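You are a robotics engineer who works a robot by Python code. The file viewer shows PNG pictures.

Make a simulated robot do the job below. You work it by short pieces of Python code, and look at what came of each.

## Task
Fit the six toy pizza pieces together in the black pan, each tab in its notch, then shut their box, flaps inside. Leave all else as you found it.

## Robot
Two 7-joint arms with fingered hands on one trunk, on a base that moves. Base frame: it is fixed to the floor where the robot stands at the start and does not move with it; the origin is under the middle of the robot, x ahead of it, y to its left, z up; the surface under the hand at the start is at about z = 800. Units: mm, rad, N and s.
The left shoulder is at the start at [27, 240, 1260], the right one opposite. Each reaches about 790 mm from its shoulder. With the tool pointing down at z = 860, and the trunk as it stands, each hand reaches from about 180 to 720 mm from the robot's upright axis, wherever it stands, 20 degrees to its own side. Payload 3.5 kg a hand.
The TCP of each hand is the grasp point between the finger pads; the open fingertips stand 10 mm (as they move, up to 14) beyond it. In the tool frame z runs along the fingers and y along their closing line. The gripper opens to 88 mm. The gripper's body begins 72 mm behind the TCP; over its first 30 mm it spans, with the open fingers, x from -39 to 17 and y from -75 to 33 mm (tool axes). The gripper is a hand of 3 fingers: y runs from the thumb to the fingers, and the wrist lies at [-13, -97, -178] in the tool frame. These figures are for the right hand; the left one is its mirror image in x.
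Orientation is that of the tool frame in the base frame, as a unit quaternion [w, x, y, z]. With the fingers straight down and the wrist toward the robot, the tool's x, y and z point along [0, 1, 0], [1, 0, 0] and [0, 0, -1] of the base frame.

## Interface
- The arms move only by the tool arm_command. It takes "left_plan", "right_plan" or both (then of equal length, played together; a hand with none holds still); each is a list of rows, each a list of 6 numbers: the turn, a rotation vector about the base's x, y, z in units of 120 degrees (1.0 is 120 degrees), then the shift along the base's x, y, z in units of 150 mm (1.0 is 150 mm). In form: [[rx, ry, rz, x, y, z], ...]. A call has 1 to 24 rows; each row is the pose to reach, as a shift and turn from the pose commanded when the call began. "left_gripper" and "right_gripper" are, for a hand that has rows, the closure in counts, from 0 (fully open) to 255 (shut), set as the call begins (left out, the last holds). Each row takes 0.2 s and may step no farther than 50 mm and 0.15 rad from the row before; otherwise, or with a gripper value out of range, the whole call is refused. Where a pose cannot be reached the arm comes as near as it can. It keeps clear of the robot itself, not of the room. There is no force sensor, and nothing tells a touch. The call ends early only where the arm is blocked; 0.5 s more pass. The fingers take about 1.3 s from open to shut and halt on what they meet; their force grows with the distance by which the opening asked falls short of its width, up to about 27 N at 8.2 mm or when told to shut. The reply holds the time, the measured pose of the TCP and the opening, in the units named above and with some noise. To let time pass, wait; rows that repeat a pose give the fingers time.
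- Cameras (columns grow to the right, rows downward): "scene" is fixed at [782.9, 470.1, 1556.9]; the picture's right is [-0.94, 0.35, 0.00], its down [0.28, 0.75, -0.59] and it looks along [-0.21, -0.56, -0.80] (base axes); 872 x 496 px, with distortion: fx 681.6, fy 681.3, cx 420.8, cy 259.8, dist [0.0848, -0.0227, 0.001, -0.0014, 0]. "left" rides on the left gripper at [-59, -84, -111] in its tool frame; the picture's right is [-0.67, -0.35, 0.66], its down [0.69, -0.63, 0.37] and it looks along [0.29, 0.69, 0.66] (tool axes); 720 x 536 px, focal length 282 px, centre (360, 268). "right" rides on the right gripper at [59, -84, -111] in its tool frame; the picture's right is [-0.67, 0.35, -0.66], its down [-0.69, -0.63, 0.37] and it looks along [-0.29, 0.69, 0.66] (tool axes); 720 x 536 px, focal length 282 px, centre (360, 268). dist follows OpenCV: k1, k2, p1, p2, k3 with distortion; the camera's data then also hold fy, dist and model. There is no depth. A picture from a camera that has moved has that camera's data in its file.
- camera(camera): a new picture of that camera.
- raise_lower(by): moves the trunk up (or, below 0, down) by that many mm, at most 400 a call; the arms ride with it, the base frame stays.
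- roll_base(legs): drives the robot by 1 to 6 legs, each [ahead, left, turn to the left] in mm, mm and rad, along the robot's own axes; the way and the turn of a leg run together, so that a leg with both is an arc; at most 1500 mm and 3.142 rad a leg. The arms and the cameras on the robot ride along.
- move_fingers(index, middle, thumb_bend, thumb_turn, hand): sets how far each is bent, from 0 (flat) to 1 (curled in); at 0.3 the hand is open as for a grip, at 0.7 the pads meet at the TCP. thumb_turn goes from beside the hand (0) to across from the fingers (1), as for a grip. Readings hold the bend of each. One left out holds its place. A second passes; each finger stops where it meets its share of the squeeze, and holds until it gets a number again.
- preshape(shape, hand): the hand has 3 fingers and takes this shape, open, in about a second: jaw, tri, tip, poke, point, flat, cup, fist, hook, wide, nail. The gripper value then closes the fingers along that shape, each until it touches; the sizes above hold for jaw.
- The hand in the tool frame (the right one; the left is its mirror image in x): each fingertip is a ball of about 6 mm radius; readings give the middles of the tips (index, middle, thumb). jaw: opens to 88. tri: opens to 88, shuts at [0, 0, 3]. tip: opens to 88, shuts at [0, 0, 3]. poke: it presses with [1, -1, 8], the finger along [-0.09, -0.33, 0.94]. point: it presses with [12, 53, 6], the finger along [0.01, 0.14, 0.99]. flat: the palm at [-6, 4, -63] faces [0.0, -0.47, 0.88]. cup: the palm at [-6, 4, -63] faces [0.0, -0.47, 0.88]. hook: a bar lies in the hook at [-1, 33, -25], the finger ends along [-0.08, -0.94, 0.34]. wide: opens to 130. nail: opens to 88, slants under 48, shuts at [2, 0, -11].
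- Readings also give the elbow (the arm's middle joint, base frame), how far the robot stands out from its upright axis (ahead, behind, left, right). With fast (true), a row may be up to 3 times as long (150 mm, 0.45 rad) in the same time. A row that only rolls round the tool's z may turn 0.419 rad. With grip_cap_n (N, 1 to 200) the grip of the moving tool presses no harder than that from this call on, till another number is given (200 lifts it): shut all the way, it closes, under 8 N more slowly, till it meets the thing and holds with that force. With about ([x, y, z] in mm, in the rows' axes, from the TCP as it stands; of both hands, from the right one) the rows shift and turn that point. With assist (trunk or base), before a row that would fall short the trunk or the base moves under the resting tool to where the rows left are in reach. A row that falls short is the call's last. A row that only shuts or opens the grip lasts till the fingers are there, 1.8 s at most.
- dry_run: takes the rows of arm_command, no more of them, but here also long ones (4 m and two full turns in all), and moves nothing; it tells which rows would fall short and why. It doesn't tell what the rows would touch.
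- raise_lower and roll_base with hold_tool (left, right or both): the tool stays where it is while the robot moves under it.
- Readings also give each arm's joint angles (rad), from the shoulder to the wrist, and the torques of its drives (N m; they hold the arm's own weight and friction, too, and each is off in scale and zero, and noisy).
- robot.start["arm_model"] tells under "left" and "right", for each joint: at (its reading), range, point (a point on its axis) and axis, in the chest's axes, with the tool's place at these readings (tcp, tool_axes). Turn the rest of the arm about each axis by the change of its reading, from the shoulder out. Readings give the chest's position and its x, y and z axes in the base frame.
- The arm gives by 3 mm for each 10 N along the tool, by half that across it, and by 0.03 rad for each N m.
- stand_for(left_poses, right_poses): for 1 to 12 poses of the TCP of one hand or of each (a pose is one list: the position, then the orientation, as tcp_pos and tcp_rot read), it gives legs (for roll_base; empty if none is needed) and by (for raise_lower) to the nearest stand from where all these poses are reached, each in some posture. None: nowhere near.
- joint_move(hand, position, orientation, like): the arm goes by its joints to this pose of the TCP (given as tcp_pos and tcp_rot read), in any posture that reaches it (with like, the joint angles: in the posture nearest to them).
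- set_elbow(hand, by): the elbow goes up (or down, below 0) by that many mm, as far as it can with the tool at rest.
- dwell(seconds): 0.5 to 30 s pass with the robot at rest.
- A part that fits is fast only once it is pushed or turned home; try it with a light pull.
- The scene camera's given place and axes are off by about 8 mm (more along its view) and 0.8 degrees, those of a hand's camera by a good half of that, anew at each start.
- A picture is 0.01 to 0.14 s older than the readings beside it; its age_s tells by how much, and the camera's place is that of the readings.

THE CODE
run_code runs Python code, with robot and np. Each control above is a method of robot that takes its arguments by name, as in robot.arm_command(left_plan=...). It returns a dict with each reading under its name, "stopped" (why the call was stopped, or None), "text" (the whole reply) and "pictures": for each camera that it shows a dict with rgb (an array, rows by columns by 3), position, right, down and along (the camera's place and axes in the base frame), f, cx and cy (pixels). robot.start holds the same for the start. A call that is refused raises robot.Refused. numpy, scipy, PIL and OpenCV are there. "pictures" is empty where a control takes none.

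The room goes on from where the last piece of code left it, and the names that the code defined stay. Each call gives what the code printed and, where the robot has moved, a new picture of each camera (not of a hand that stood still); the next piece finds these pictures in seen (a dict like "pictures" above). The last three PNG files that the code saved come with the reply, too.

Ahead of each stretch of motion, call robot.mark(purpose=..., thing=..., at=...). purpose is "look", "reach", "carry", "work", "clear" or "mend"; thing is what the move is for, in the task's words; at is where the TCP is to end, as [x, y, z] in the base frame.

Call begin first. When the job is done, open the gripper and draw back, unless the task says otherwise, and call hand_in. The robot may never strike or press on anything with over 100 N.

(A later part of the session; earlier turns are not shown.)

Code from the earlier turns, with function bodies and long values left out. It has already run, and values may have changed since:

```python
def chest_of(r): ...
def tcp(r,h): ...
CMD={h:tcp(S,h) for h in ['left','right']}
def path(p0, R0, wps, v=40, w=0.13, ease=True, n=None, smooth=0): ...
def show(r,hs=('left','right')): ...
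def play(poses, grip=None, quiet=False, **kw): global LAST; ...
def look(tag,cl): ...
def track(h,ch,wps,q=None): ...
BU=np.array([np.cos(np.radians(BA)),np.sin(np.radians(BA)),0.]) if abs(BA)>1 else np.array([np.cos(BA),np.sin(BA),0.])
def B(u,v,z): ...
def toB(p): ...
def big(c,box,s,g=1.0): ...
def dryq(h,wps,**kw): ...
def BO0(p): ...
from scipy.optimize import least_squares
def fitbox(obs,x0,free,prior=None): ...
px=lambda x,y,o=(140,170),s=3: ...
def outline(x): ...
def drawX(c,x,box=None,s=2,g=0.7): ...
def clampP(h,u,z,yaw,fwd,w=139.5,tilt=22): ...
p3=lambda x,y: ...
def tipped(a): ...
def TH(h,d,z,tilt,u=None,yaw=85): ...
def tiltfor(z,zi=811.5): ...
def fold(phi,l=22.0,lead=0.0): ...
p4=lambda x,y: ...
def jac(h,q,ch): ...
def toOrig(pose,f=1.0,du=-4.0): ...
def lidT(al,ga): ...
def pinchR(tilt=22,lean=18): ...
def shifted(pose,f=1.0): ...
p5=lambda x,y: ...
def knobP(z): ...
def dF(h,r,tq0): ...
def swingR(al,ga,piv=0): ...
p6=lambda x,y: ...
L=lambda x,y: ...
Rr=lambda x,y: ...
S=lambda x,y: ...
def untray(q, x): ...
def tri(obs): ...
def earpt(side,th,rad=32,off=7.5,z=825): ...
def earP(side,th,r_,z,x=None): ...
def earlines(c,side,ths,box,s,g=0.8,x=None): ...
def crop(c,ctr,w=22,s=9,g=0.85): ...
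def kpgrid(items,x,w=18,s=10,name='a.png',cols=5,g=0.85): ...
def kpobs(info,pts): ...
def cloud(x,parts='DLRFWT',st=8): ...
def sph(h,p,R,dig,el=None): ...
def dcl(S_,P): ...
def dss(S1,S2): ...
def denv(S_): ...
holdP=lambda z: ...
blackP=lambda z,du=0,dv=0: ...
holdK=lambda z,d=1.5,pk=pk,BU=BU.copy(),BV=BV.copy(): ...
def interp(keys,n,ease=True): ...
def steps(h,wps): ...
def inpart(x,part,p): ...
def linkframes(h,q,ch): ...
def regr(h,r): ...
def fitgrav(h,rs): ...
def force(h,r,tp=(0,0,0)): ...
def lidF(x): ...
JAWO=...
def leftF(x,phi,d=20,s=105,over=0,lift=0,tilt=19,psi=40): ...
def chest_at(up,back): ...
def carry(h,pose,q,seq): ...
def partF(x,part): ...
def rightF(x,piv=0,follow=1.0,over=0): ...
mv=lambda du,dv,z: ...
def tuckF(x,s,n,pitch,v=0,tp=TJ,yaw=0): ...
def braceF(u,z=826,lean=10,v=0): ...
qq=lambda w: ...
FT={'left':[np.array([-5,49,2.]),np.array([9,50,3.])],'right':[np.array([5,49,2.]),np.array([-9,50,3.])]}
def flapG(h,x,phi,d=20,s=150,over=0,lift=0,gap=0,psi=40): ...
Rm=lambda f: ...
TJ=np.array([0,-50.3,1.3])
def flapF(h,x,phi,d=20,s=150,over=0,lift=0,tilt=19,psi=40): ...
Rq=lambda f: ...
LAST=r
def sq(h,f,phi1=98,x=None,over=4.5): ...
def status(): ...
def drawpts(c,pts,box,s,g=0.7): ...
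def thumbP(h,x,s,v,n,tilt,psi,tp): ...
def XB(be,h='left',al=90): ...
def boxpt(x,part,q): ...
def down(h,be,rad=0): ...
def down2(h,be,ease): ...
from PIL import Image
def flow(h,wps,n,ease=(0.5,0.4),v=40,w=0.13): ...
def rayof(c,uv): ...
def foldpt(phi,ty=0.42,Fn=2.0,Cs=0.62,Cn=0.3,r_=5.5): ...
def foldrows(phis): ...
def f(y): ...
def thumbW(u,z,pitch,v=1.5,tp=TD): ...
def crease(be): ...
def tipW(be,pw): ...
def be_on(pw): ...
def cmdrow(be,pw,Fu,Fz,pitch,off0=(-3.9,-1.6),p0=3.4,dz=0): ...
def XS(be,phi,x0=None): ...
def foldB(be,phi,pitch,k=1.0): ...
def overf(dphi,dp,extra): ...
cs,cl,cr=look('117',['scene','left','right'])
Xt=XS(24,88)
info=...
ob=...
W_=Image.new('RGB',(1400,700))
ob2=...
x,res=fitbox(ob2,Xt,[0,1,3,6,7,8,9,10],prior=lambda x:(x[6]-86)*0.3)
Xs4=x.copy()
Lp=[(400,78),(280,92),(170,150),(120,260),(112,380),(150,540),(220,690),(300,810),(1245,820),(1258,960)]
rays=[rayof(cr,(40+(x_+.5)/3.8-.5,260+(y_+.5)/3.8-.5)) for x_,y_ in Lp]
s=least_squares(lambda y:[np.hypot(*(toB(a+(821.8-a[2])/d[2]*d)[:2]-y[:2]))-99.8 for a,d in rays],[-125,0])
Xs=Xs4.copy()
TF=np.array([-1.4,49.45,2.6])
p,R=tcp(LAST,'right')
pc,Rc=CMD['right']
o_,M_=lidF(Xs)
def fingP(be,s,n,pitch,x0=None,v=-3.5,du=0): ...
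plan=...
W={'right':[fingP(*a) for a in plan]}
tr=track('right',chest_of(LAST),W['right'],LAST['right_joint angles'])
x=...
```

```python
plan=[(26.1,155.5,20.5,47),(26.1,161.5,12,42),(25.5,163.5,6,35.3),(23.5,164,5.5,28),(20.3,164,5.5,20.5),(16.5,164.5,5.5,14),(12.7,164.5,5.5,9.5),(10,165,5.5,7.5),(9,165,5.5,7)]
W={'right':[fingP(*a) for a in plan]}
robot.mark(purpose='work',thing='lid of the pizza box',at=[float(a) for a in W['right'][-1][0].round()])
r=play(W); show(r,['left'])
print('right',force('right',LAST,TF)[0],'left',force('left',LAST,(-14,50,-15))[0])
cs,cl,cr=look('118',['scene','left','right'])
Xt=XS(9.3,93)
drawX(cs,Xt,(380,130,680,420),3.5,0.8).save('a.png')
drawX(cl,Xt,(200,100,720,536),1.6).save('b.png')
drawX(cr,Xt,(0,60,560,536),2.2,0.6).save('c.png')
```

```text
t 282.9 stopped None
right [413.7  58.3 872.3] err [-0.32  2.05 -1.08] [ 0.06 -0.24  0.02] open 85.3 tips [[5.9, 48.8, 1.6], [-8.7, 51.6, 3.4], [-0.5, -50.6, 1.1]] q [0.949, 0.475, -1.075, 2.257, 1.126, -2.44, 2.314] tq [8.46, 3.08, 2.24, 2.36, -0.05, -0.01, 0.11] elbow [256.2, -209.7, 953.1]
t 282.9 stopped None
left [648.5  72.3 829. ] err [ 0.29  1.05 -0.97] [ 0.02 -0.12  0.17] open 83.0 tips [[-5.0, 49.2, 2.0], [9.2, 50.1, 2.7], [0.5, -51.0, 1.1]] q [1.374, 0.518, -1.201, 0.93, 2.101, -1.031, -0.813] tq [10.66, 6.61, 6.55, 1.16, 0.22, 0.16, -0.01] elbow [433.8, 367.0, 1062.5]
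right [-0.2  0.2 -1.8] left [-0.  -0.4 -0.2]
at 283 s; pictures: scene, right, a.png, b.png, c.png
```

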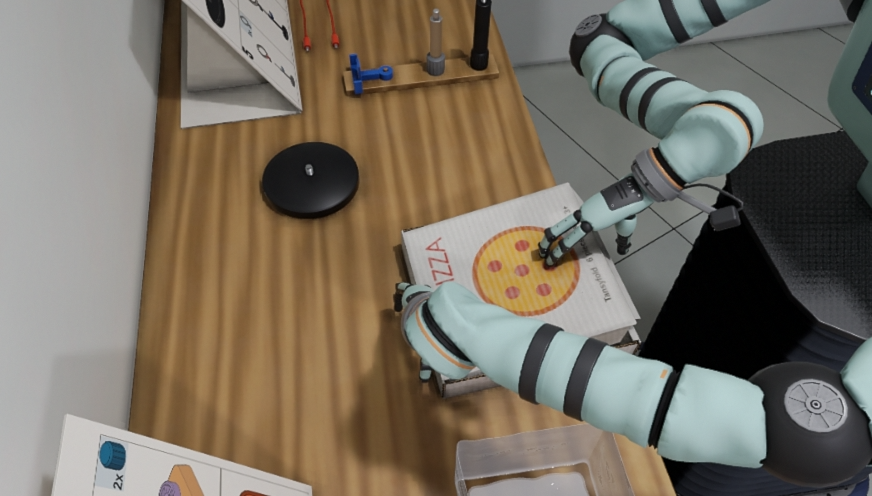

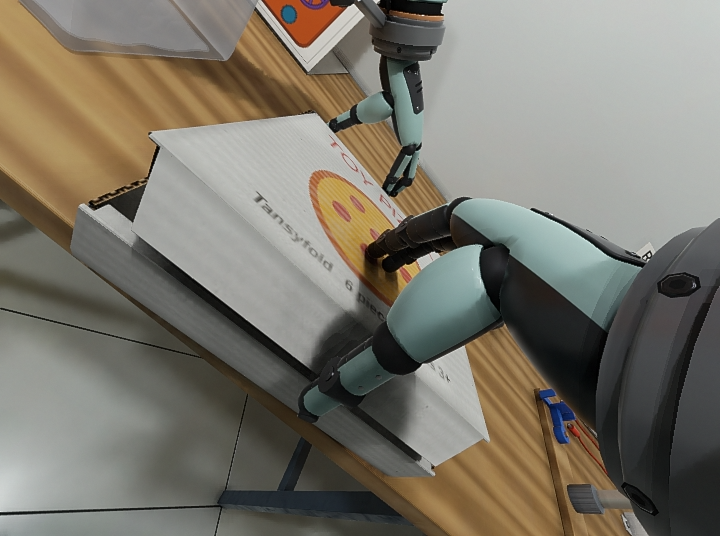

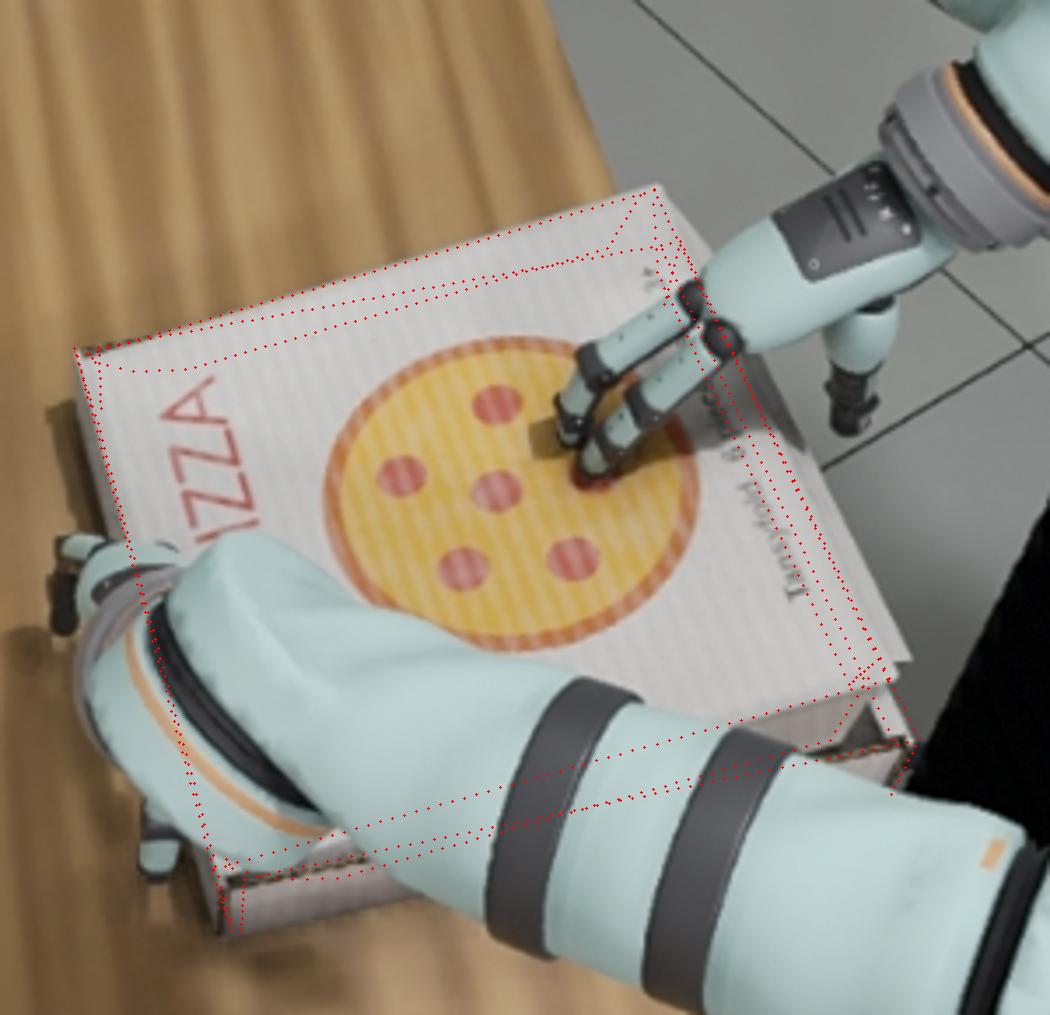

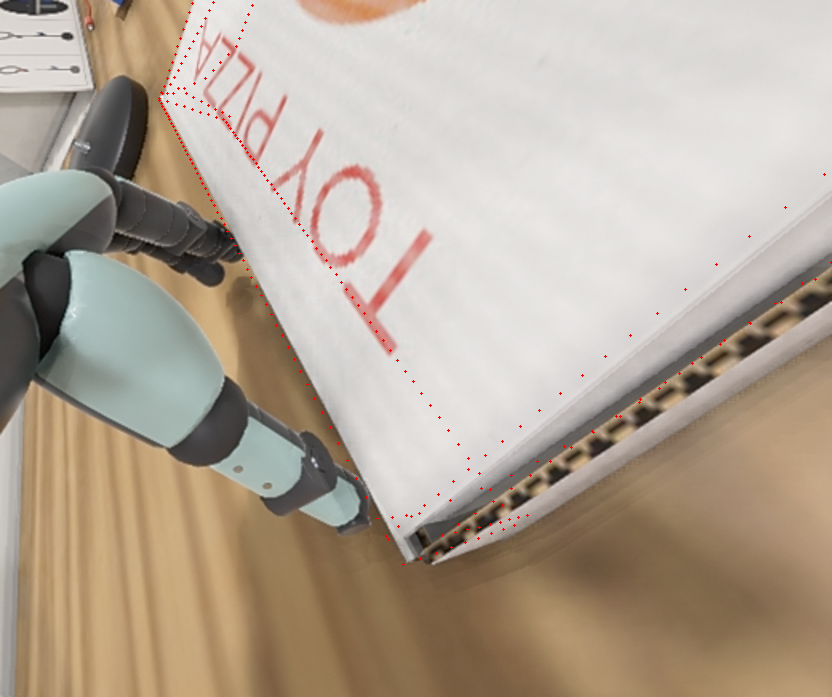

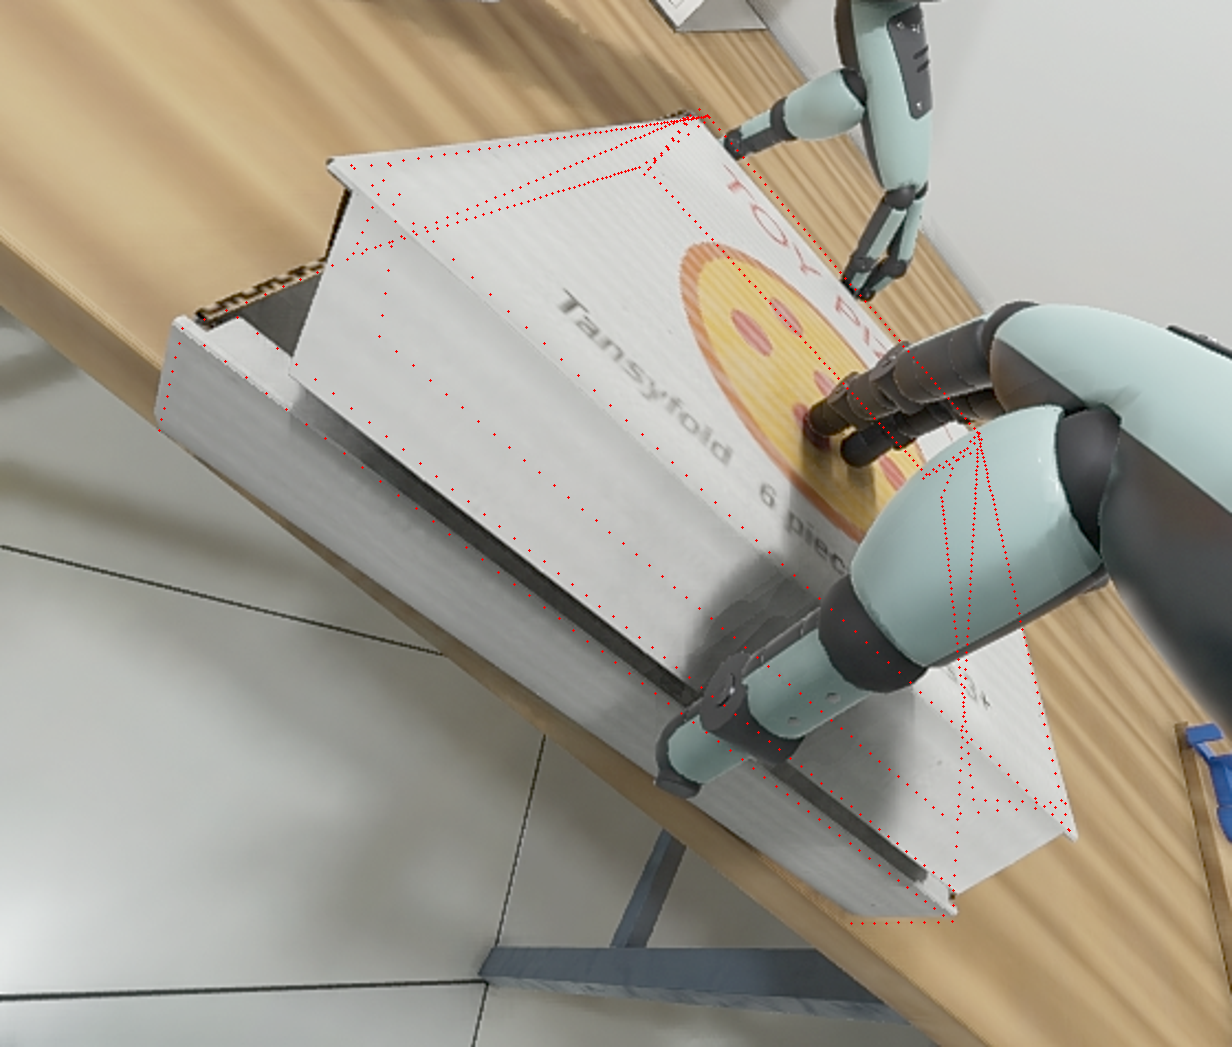

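```python
Xt=XS(9.4,66); Xt[6]=83; Xt[7]=180-83-9.4
info=kpgrid([(cr,'fLt'),(cr,'fRt'),(cr,'dLt'),(cr,'dRt'),(cr,'wLt'),(cr,'foL'),(cr,'foR'),(cs,'fLt'),(cs,'dLt'),(cs,'dRt'),(cs,'wRt'),(cs,'foL'),(cl,'wRt'),(cl,'wLt')],Xt,w=16,s=9,cols=5,g=0.7)
```

```text
at 283 s; pictures: a.png
```

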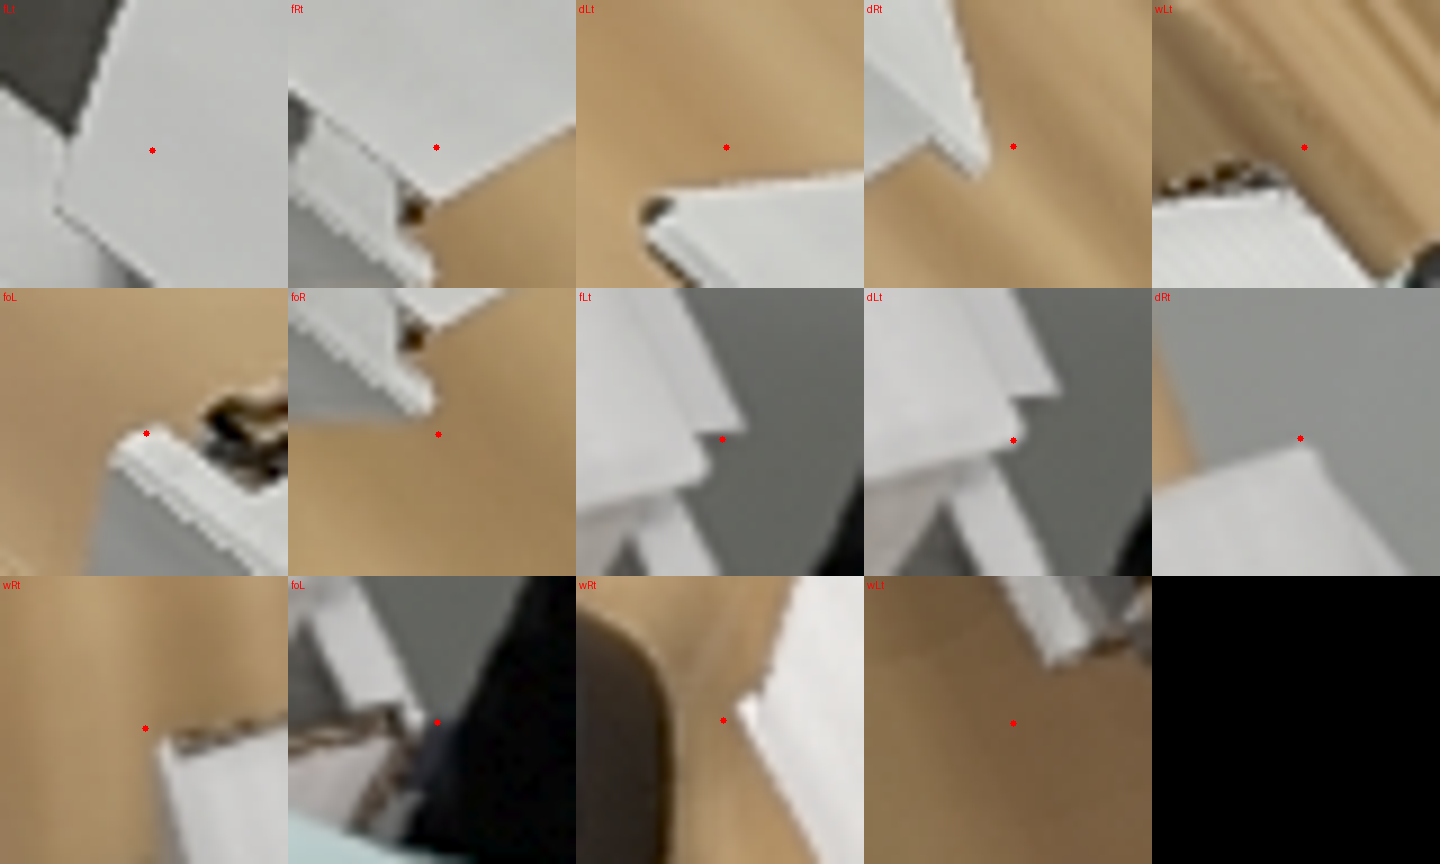

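```python
ob=kpobs(info,[(54,208),(438,204),(645,222),(987,168),(1280,172),(134,442),(428,402),(747,431),(1024,438),(1310,445),(163,738),(420,720),(741,703),(1052,664)])
for sel in (range(13),range(7)):
    x,res=fitbox([ob[i] for i in sel],Xt,[0,1,3,6,7,10],prior=lambda x:(x[6]-85)*0.2); print(res.round(1), 'beta',180-x[6]-x[7])
    o_,M_=lidF(x); p,R=tcp(LAST,'right'); th=p+R@np.array(LAST['right_fingertips'][2])
    print('tip out',toB(boxpt(x,'F',(302,0,-1.5))).round(1),'crease',toB(boxpt(x,'D',(271,0,0))).round(1),'wall edge',toB(boxpt(x,'T',(-235,0,39))).round(1),'hinge',toB(boxpt(x,'W',(43,0,1.8))).round(1),'thumb',(M_.T@(th-o_)).round(1),toB(th).round(1),[(M_.T@(p+R@np.array(f)-o_)).round(1) for f in LAST['right_fingertips'][:2]])
Xs5=x.copy()
p,R=tcp(LAST,'left'); print([toB(p+R@np.array(t_)).round(1) for t_ in LAST['left_fingertips']])
```

```text
{'du': -15.0, 'dv': 2.6, 'dz': 0.0, 'yaw': -0.2, 'tilt': 0.0, 'roll': 0.0, 'alpha': 86.7, 'gamma': 84.5, 'phiL': 84.0, 'phiR': 84.0, 'phiF': 61.5} rms 1.24
[ 0.   0.8 -1.1  0.2  0.1 -2.5  0.2  0.4  0.6 -4.2  0.6 -0.2  1.4  1.   0.9  0.2  1.1  0.5 -0.4  0.  -0.9 -0.4  2.2 -0.  -1.5  1.4  0.3] beta 8.87137327727406
tip out [-254.7    3.3  857.4] crease [-234.7    3.3  881.2] wall edge [-250.     3.3  841.5] hinge [ -9.7   2.6 844.2] thumb [258.5   0.1 -21.3] [-268.1    3.5  864.8] [array([162.8,   5.3,   5.8]), array([159.8,  -9.3,   4.8])]
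{'du': -15.0, 'dv': 2.9, 'dz': 0.0, 'yaw': -0.1, 'tilt': 0.0, 'roll': 0.0, 'alpha': 86.3, 'gamma': 84.9, 'phiL': 84.0, 'phiR': 84.0, 'phiF': 60.6} rms 1.39
[-0.3  1.  -0.8  0.1  0.3 -2.2 -0.  -0.3  0.4 -4.4  0.3  0.1  1.4  0.6  0.3] beta 8.844252766051142
tip out [-254.8    3.3  857.6] crease [-234.4    3.2  881. ] wall edge [-250.     3.2  841.5] hinge [ -9.4   2.9 844.2] thumb [258.8   0.2 -21.2] [-268.1    3.5  864.8] [array([163.1,   5.3,   5.9]), array([160.1,  -9.4,   4.9])]
[array([  8.8,  -3.1, 826.1]), array([ 22.9,  -4. , 827.9]), array([ 13.7,  97.1, 828. ])]
at 283 s; pictures: none, as the robot has not moved
```

```python
Xs=Xs5.copy(); Xs[6]=86.5; Xs[0]=-15.0
TN=np.array([-0.4,-49.8,1.5])
def pushrow(be,phi,pitch,d0=18.5,gap=0.0,Fz=0,k=0.008):
    f=np.radians(phi); d=d0-5*np.radians(phi-61); F=k*(phi-61)/(d/1000)
    x=XS(be,phi); c=toB(boxpt(x,'F',(271+d,-1,-6.5-gap)))
    sh=min(2,F)+0.3*F; cm=c+np.array([sh+0.45*F,0,-0.3*Fz-0.03*F])
    return thumbW(cm[0],cm[2],pitch,cm[1],TN),F,c+np.array([sh,0,0]),x,sh
rows=[pushrow(8.9,61,12,20.5,gap=9.5),pushrow(8.9,61,18,18.8,gap=3.5),pushrow(8.9,64,21),pushrow(9.1,73,21.5),pushrow(9.3,83,21.5),pushrow(9.3,92,21.5),pushrow(9.2,99,21.5),pushrow(9.0,102,21.5)]
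W={'right':[a[0] for a in rows]}
for P,F,c,x,sh in rows: print(toB(P[0]+P[1]@TN).round(1),round(F,1),c.round(1),'tip',toB(boxpt(x,'F',(302,0,-1.5))).round(1))
print(steps('right',W['right']),dryq('right',W['right']))
robot.mark(purpose='work',thing='front flap of the pizza box',at=[float(a) for a in W['right'][-1][0].round()])
r=play(W); show(r,['left'])
print('right',force('right',LAST,LAST['right_fingertips'][2])[0],'left',force('left',LAST,(-14,50,-15))[0])
cs,cl,cr=look('119',['scene','left','right'])
p,R=tcp(LAST,'right'); print(toB(p+R@np.array(LAST['right_fingertips'][2])).round(1))
Xt=XS(9.0,100); Xt[0]+=8
drawX(cs,Xt,(380,130,680,420),3.5,0.8).save('a.png')
drawX(cr,Xt,(0,60,560,536),2.2,0.6).save('c.png')
```

```text
[-259.8    2.3  874.9] 0.0 [-259.8    2.3  874.9] tip [-254.8    3.3  857.7]
[-254.     2.3  872.6] 0.0 [-254.     2.3  872.6] tip [-254.8    3.3  857.7]
[-248.     2.2  870. ] 1.3 [-248.6    2.2  870. ] tip [-253.5    3.3  856.7]
[-241.8    2.2  869.1] 5.5 [-244.3    2.2  869.2] tip [-249.4    3.2  854.9]
[-235.2    2.2  868.4] 10.6 [-240.     2.2  868.8] tip [-244.4    3.2  853.5]
[-228.9    2.2  867.5] 15.7 [-236.     2.2  868. ] tip [-239.7    3.2  852.3]
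[-223.9    2.2  866.7] 20.0 [-232.9    2.2  867.3] tip [-235.9    3.2  851.5]
[-221.7    2.2  865.8] 22.0 [-231.6    2.2  866.4] tip [-234.3    3.2  850.6]
(np.float64(14.7), np.float64(0.105)) every row is in reach
t 285.0 stopped None
right [452.6  53.6 885.5] err [-2.78  1.81  0.08] [0.   0.43 0.3 ] open 85.3 tips [[5.9, 48.8, 1.6], [-9.5, 50.1, 2.9], [0.3, -56.3, -1.6]] q [1.063, 0.539, -1.229, 2.217, 0.815, -2.253, 2.295] tq [10.77, 5.56, 4.64, 0.01, -1.29, -1.15, 0.21] elbow [272.2, -223.0, 982.8]
t 285.0 stopped None
left [649.9  72.  830.6] err [1.69 0.75 0.63] [-0.02  0.01  0.75] open 81.0 tips [[-3.2, 48.5, 1.6], [9.2, 50.1, 2.7], [-0.2, -49.2, 1.1]] q [1.379, 0.52, -1.203, 0.929, 2.1, -1.03, -0.805] tq [9.49, 2.87, 4.83, 2.66, 1.11, -0.79, -0.01] elbow [434.4, 365.4, 1061.1]
right [ 7.8 -0.4 -1.6] left [-8.1 -2.3 -1.4]
[-232.     4.2  866.7]
at 285 s; pictures: scene, right, a.png, c.png
```

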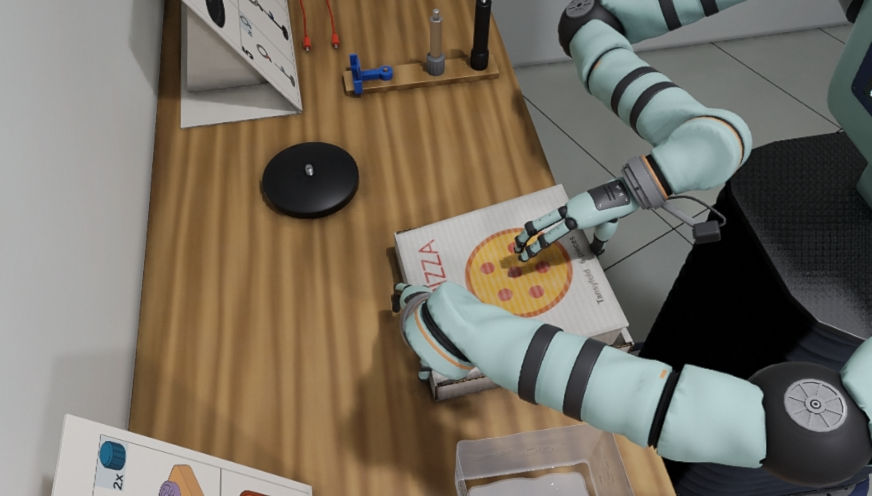

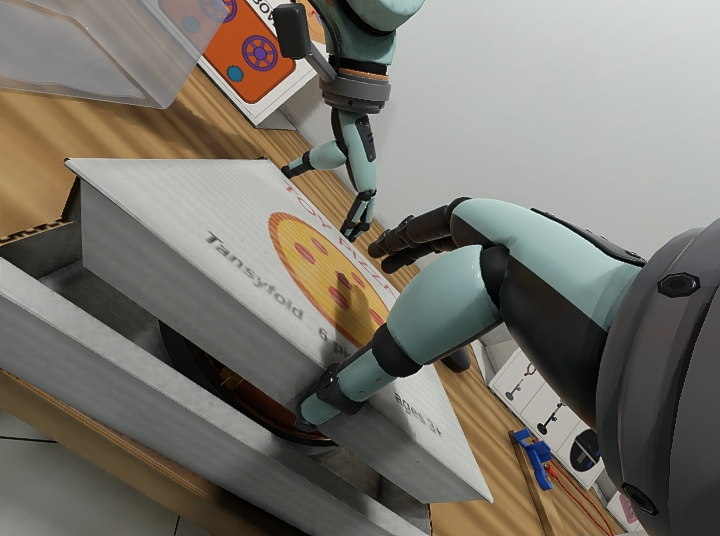

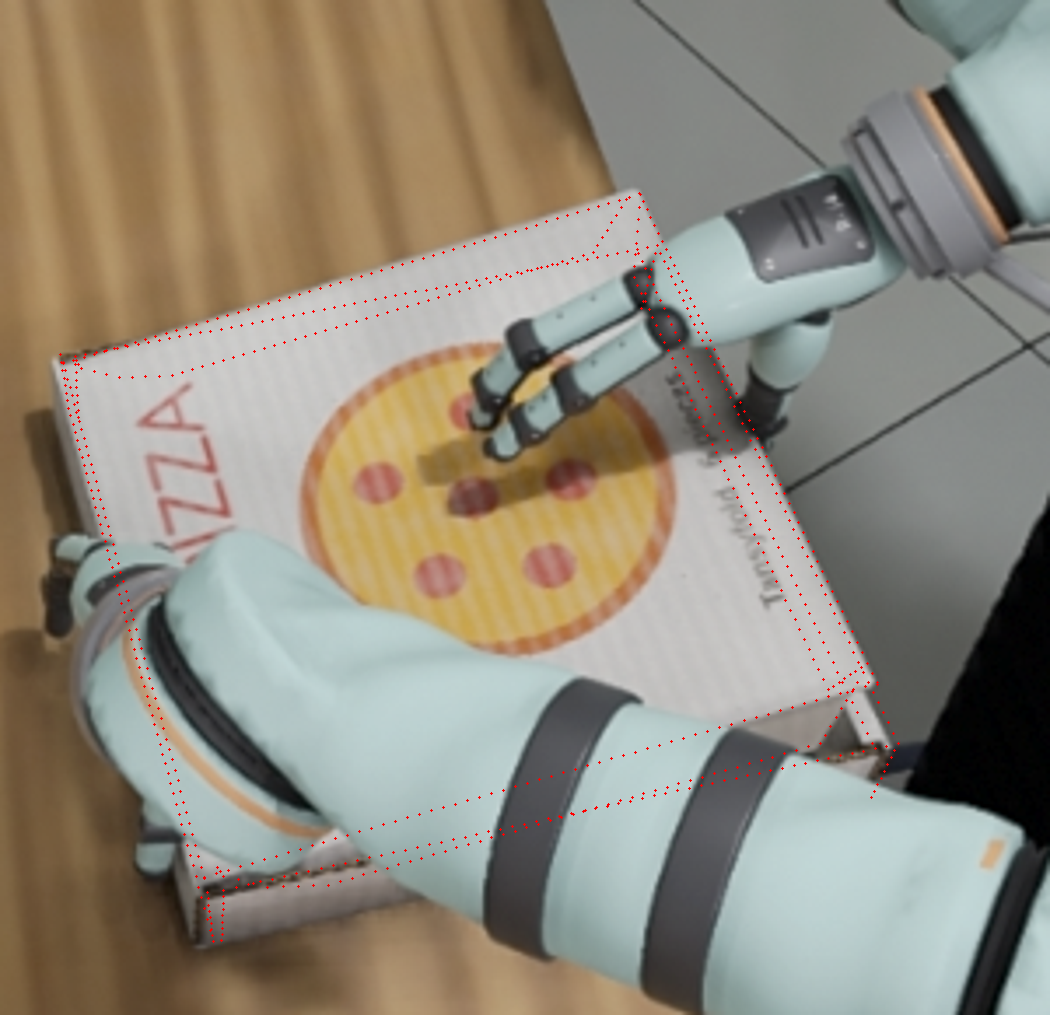

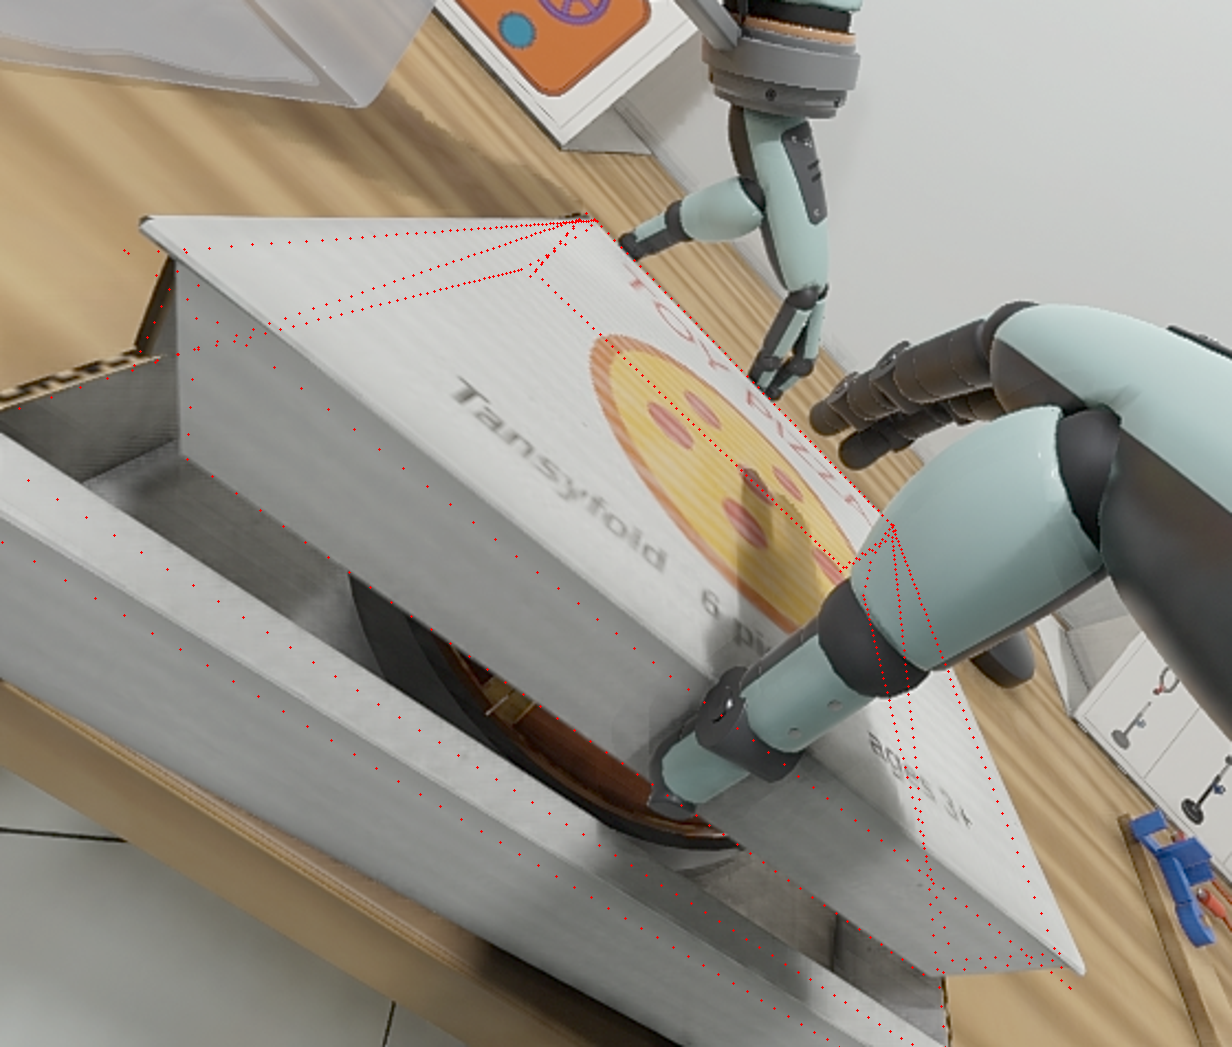

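```python
Xt=XS(9.3,95); Xt[0]+=10
info=kpgrid([(cr,'fLt'),(cr,'fRt'),(cr,'dLt'),(cr,'dRt'),(cr,'wLt'),(cs,'dLt'),(cs,'dRt'),(cs,'wRt'),(cs,'foL'),(cl,'wRt')],Xt,w=16,s=9,cols=5,g=0.7)
big(cr,(240,330,380,470),8,0.6).save('b.png')
```

```text
at 285 s; pictures: a.png, b.png
```

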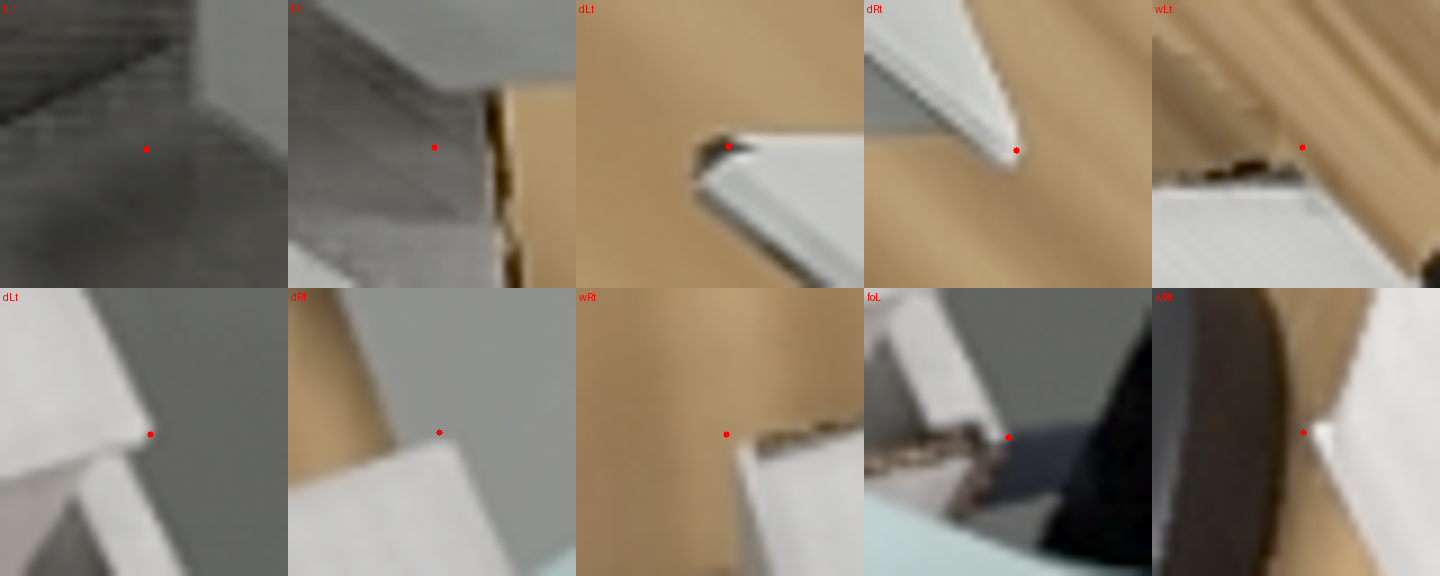

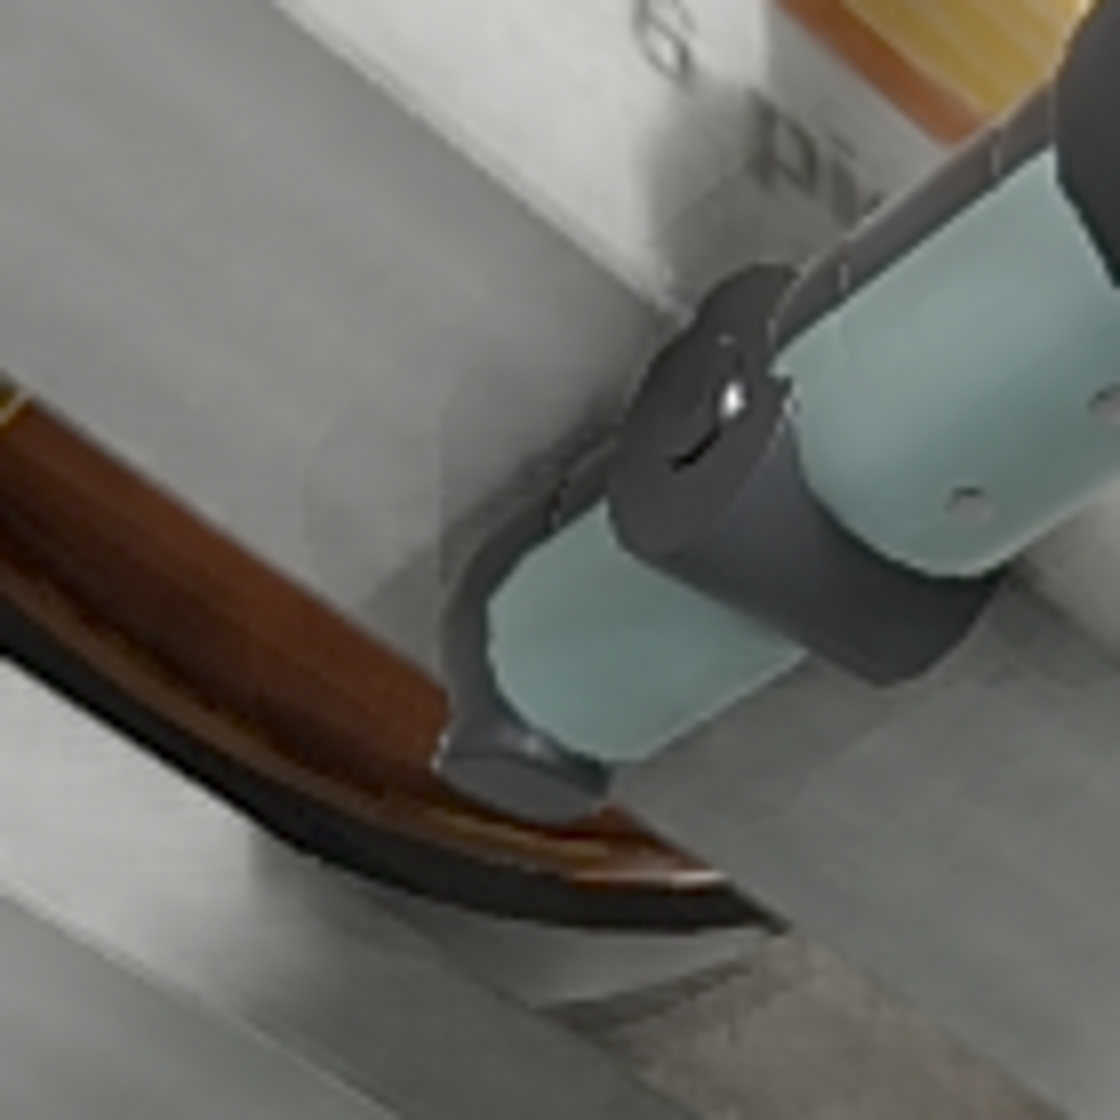

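```python
ob=kpobs(info,[(194,102),(440,93),(700,178),(1018,158),(1305,178),(153,434),(452,440),(741,448),(1002,438),(1318,428)])
x,res=fitbox(ob,Xt,[0,1,3,6,7,10],prior=lambda x:(x[6]-86)*0.2); print(res.round(1), 'beta',180-x[6]-x[7])
o_,M_=lidF(x); p,R=tcp(LAST,'right'); th=p+R@np.array(LAST['right_fingertips'][2])
print('tip out',toB(boxpt(x,'F',(302,0,-1.5))).round(1),'crease',toB(boxpt(x,'D',(271,0,0))).round(1),'wall edge',toB(boxpt(x,'T',(-235,0,39))).round(1),'hinge',toB(boxpt(x,'W',(43,0,1.8))).round(1),'thumb',(M_.T@(th-o_)).round(1),toB(th).round(1),inpart(x,'F',th))
Xs6=x.copy()
for uv in ((0,434),(200,560),(400,685),(700,872),(970,1040)):
    a,d=rayof(cr,(uv[0]/2.2,60+uv[1]/2.2)); t=(842.6-a[2])/d[2]; print(toB(a+t*d).round(1),inpart(x,'T',a+t*d))
for z in (849,850.5,852,853.5):
    out=[]
    for c,k,uv in ob[:2]:
        a,d=rayof(c,uv); t=(z-a[2])/d[2]; out.append(toB(a+t*d).round(1))
    print(z,out,round(out[0][1]-out[1][1],1))
```

```text
{'du': -4.7, 'dv': 3.1, 'dz': 0.0, 'yaw': -0.1, 'tilt': 0.0, 'roll': 0.0, 'alpha': 87.9, 'gamma': 82.8, 'phiL': 84.0, 'phiR': 84.0, 'phiF': 100.8} rms 1.43
[ 0.8  1.6 -1.9  0.4 -0.  -3.9 -0.1  0.4 -0.6 -3.6  0.3  0.1 -0.9 -0.8 -1.1 -1.5  0.4  0.2 -1.3 -0.2  0.4] beta 9.274722529722396
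tip out [-225.6    3.5  851.8] crease [-224.9    3.5  882.8] wall edge [-239.7    3.5  841.5] hinge [ -0.2   3.1 844.3] thumb [232.4   0.7 -17. ] [-232.     4.2  866.7] [286.9   0.7  -7.5]
[-231.8  114.9  842.6] [-227.3  111.4   40.1]
[-231.3   85.6  842.6] [-226.7   82.1   40.1]
[-230.5   49.6  842.6] [-225.9   46.1   40.1]
[-228.8  -23.6  842.6] [-224.1  -27.1   40.1]
[-226.4 -122.6  842.6] [-221.6 -126.    40.1]
849 [array([-223.1,   99.5,  849. ]), array([-222.9,  -96.9,  849. ])] 196.4
850.5 [array([-224.2,   99. ,  850.5]), array([-224. ,  -94.7,  850.5])] 193.7
852 [array([-225.3,   98.5,  852. ]), array([-225.1,  -92.5,  852. ])] 191.0
853.5 [array([-226.4,   98. ,  853.5]), array([-226.2,  -90.3,  853.5])] 188.3
at 285 s; pictures: none, as the robot has not moved
```

```python
pc,Rc=CMD['right']
W={'right':[(pc+du*BU+np.array([0,0,dz]),Rc) for du,dz in ((1.8,-1.5),(3,-5.5),(3.2,-10.5),(3.2,-14.5),(3.2,-16.2))]}
robot.mark(purpose='work',thing='front flap of the pizza box',at=[float(a) for a in W['right'][-1][0].round()])
r=play(W); show(r,['left'])
print('right',force('right',LAST,LAST['right_fingertips'][2])[0],'left',force('left',LAST,(-14,50,-15))[0])
cs,cl,cr=look('120',['scene','left','right'])
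p,R=tcp(LAST,'right'); print(toB(p+R@np.array(LAST['right_fingertips'][2])).round(1))
Xs=Xs6.copy(); Xt=XS(5.6,102)
drawX(cs,Xt,(380,130,680,420),3.5,0.8).save('a.png')
big(cr,(0,60,560,536),2.2,0.7).save('c.png')
```

```text
t 286.9 stopped None
right [453.1  54.2 870. ] err [-5.45  2.81  0.78] [0.1  0.83 0.39] open 85.3 tips [[5.9, 48.8, 1.6], [-9.5, 50.1, 2.9], [-0.3, -52.7, 0.0]] q [1.056, 0.545, -1.264, 2.19, 0.761, -2.192, 2.285] tq [12.52, 8.75, 5.46, -1.85, -2.24, -1.67, 0.26] elbow [269.7, -222.2, 975.8]
t 286.9 stopped None
left [652.2  73.9 829.7] err [ 3.99  2.65 -0.27] [0.02 0.   1.56] open 77.7 tips [[-4.1, 48.8, 1.9], [9.2, 50.1, 2.7], [-0.8, -49.4, 0.7]] q [1.381, 0.518, -1.203, 0.918, 2.098, -1.025, -0.798] tq [8.46, -2.55, 3.92, 4.85, 2.44, -1.57, -0.05] elbow [435.1, 364.5, 1063.2]
right [15.1 -0.3 -3.5] left [-17.7  -6.1  -1.6]
[-227.8    4.2  851.4]
at 287 s; pictures: scene, right, a.png, c.png
```

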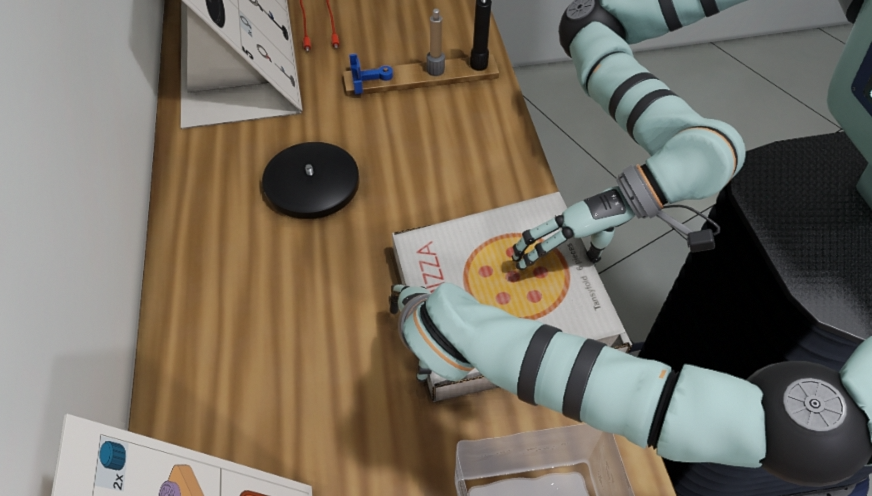

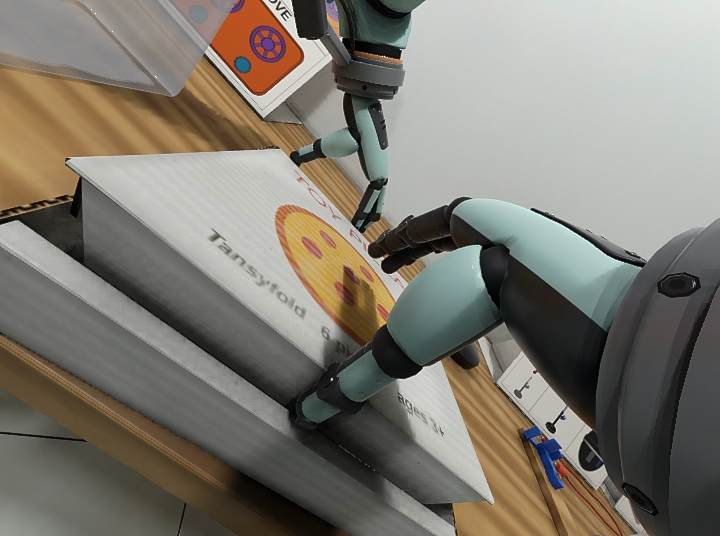

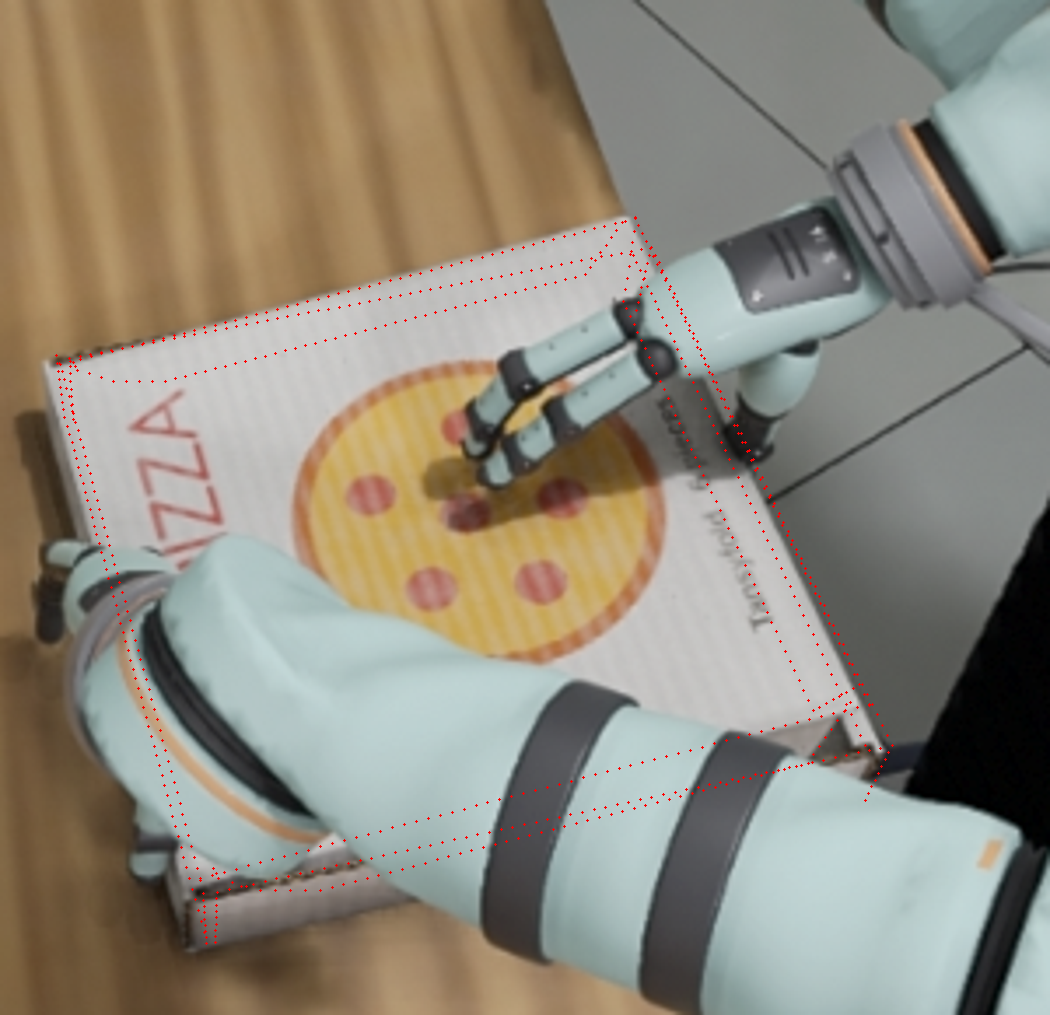

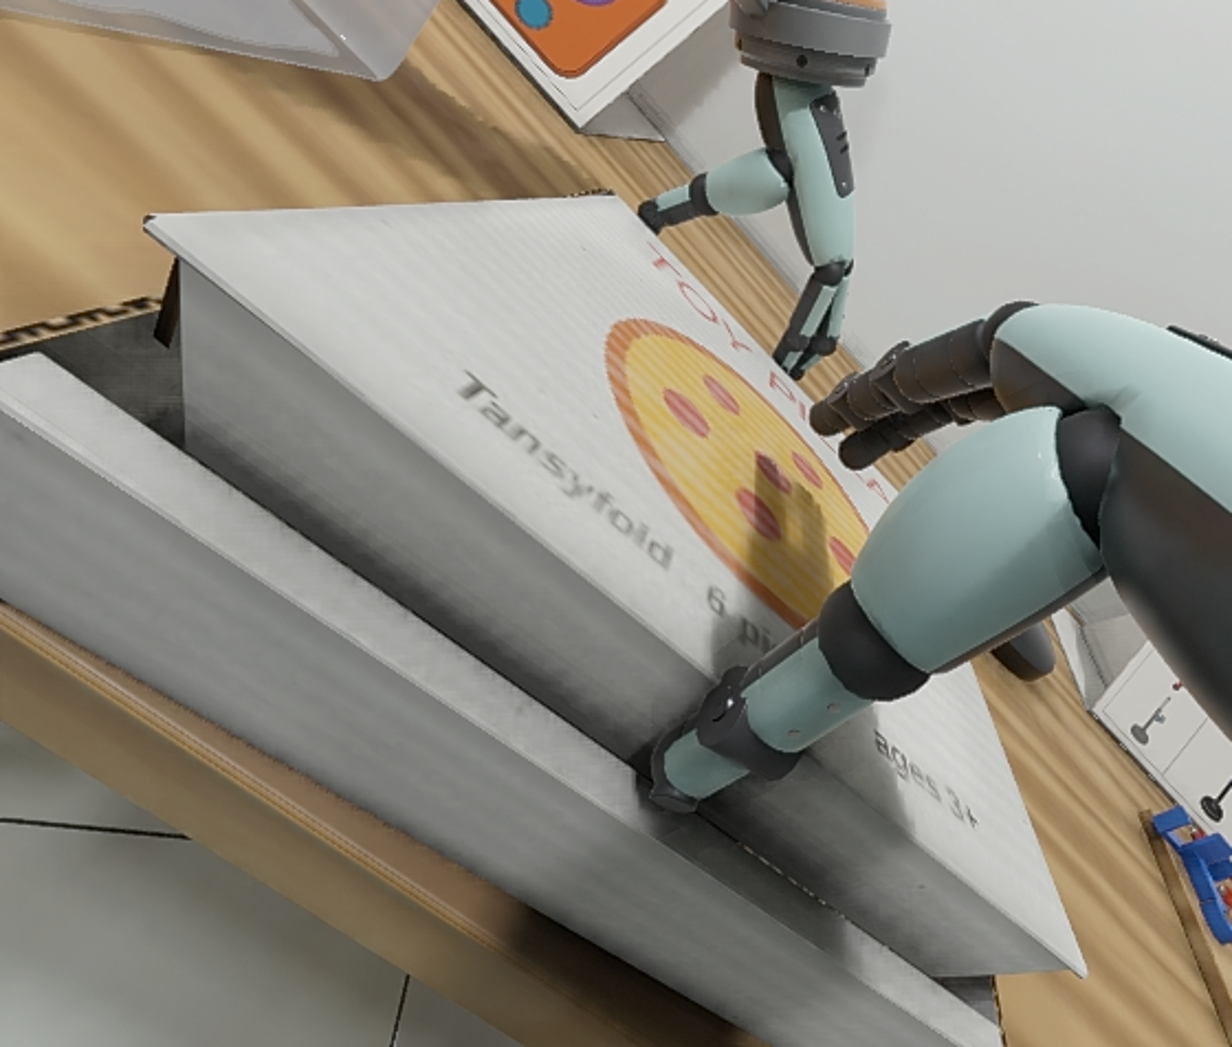

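```python
pc,Rc=CMD['right']; t0=toB(pc+Rc@TN); print(t0.round(1))
plan=[(-222.5,850.2,18),(-230,851.2,13.5),(-238.5,852.5,10),(-243.5,853.5,6.8),(-245,854,3.3),(-245,854,0.5),(-245,853.6,-1.3),(-245,853.4,-1.8)]
W={'right':[thumbW(u,z,pi_,t0[1],TN) for u,z,pi_ in plan],'left':[braceF(u,828,10,45) for u in (15.5,19.5,22.5,24,24,24,24,24)]}
print([toB(p+R@TF).round(1).tolist() for p,R in W['right']],[steps(h,W[h]) for h in W])
robot.mark(purpose='work',thing='lid of the pizza box',at=[float(a) for a in W['right'][-1][0].round()])
r=play(W)
print('right',force('right',LAST,TF)[0],'left',force('left',LAST,(-14,50,-15))[0])
cs,cl,cr=look('121',['scene','left','right'])
p,R=tcp(LAST,'right'); print([toB(p+R@np.array(t_)).round(1) for t_ in LAST['right_fingertips']])
Xt=XS(-0.5,90); Xt[0]+=2
big(cs,(380,160,680,420),4,0.8).save('a.png')
big(cl,(200,100,720,536),2,0.9).save('b.png')
drawX(cr,Xt,(0,60,560,536),2.2,0.7).save('c.png')
```

```text
[-218.5    2.2  849.6]
[[-127.8, -0.3, 879.8], [-133.3, -0.3, 873.3], [-140.6, -0.3, 868.7], [-144.8, -0.3, 864.2], [-145.9, -0.3, 858.6], [-145.8, -0.3, 853.8], [-145.8, -0.3, 850.2], [-145.9, -0.3, 849.2]] [(np.float64(8.0), np.float64(0.079)), (np.float64(4.0), np.float64(0.0))]
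t 289.4 stopped None
right [436.4  55.1 855.3] err [0.15 1.   1.96] [ 0.01 -0.34 -0.37] open 80.2 tips [[5.9, 48.8, 1.6], [-9.5, 50.1, 2.9], [0.2, -50.5, 0.8]] q [1.07, 0.527, -1.1, 2.101, 1.229, -2.206, 2.222] tq [9.39, 3.53, 2.75, 1.58, 0.11, 0.12, 0.11] elbow [275.3, -217.6, 984.2]
left [658.1  69.3 829.3] err [-0.63 -0.65 -0.67] [-0.1   0.    0.28] open 80.1 tips [[-5.9, 51.0, 2.5], [9.2, 50.1, 2.7], [-0.4, -50.5, 0.0]] q [1.386, 0.475, -1.178, 0.831, 2.131, -1.066, -0.864] tq [10.93, 6.26, 6.06, 1.13, 0.26, 0.13, -0.02] elbow [433.5, 352.0, 1064.4]
right [ 0.6  0.8 -3.3] left [-0.2 -0.5 -0.3]
[array([-146.3,    7.7,  852.5]), array([-145.4,   -7.7,  851.1]), array([-245.6,    4.2,  855.8])]
at 290 s; pictures: scene, right, left, a.png, b.png, c.png
```

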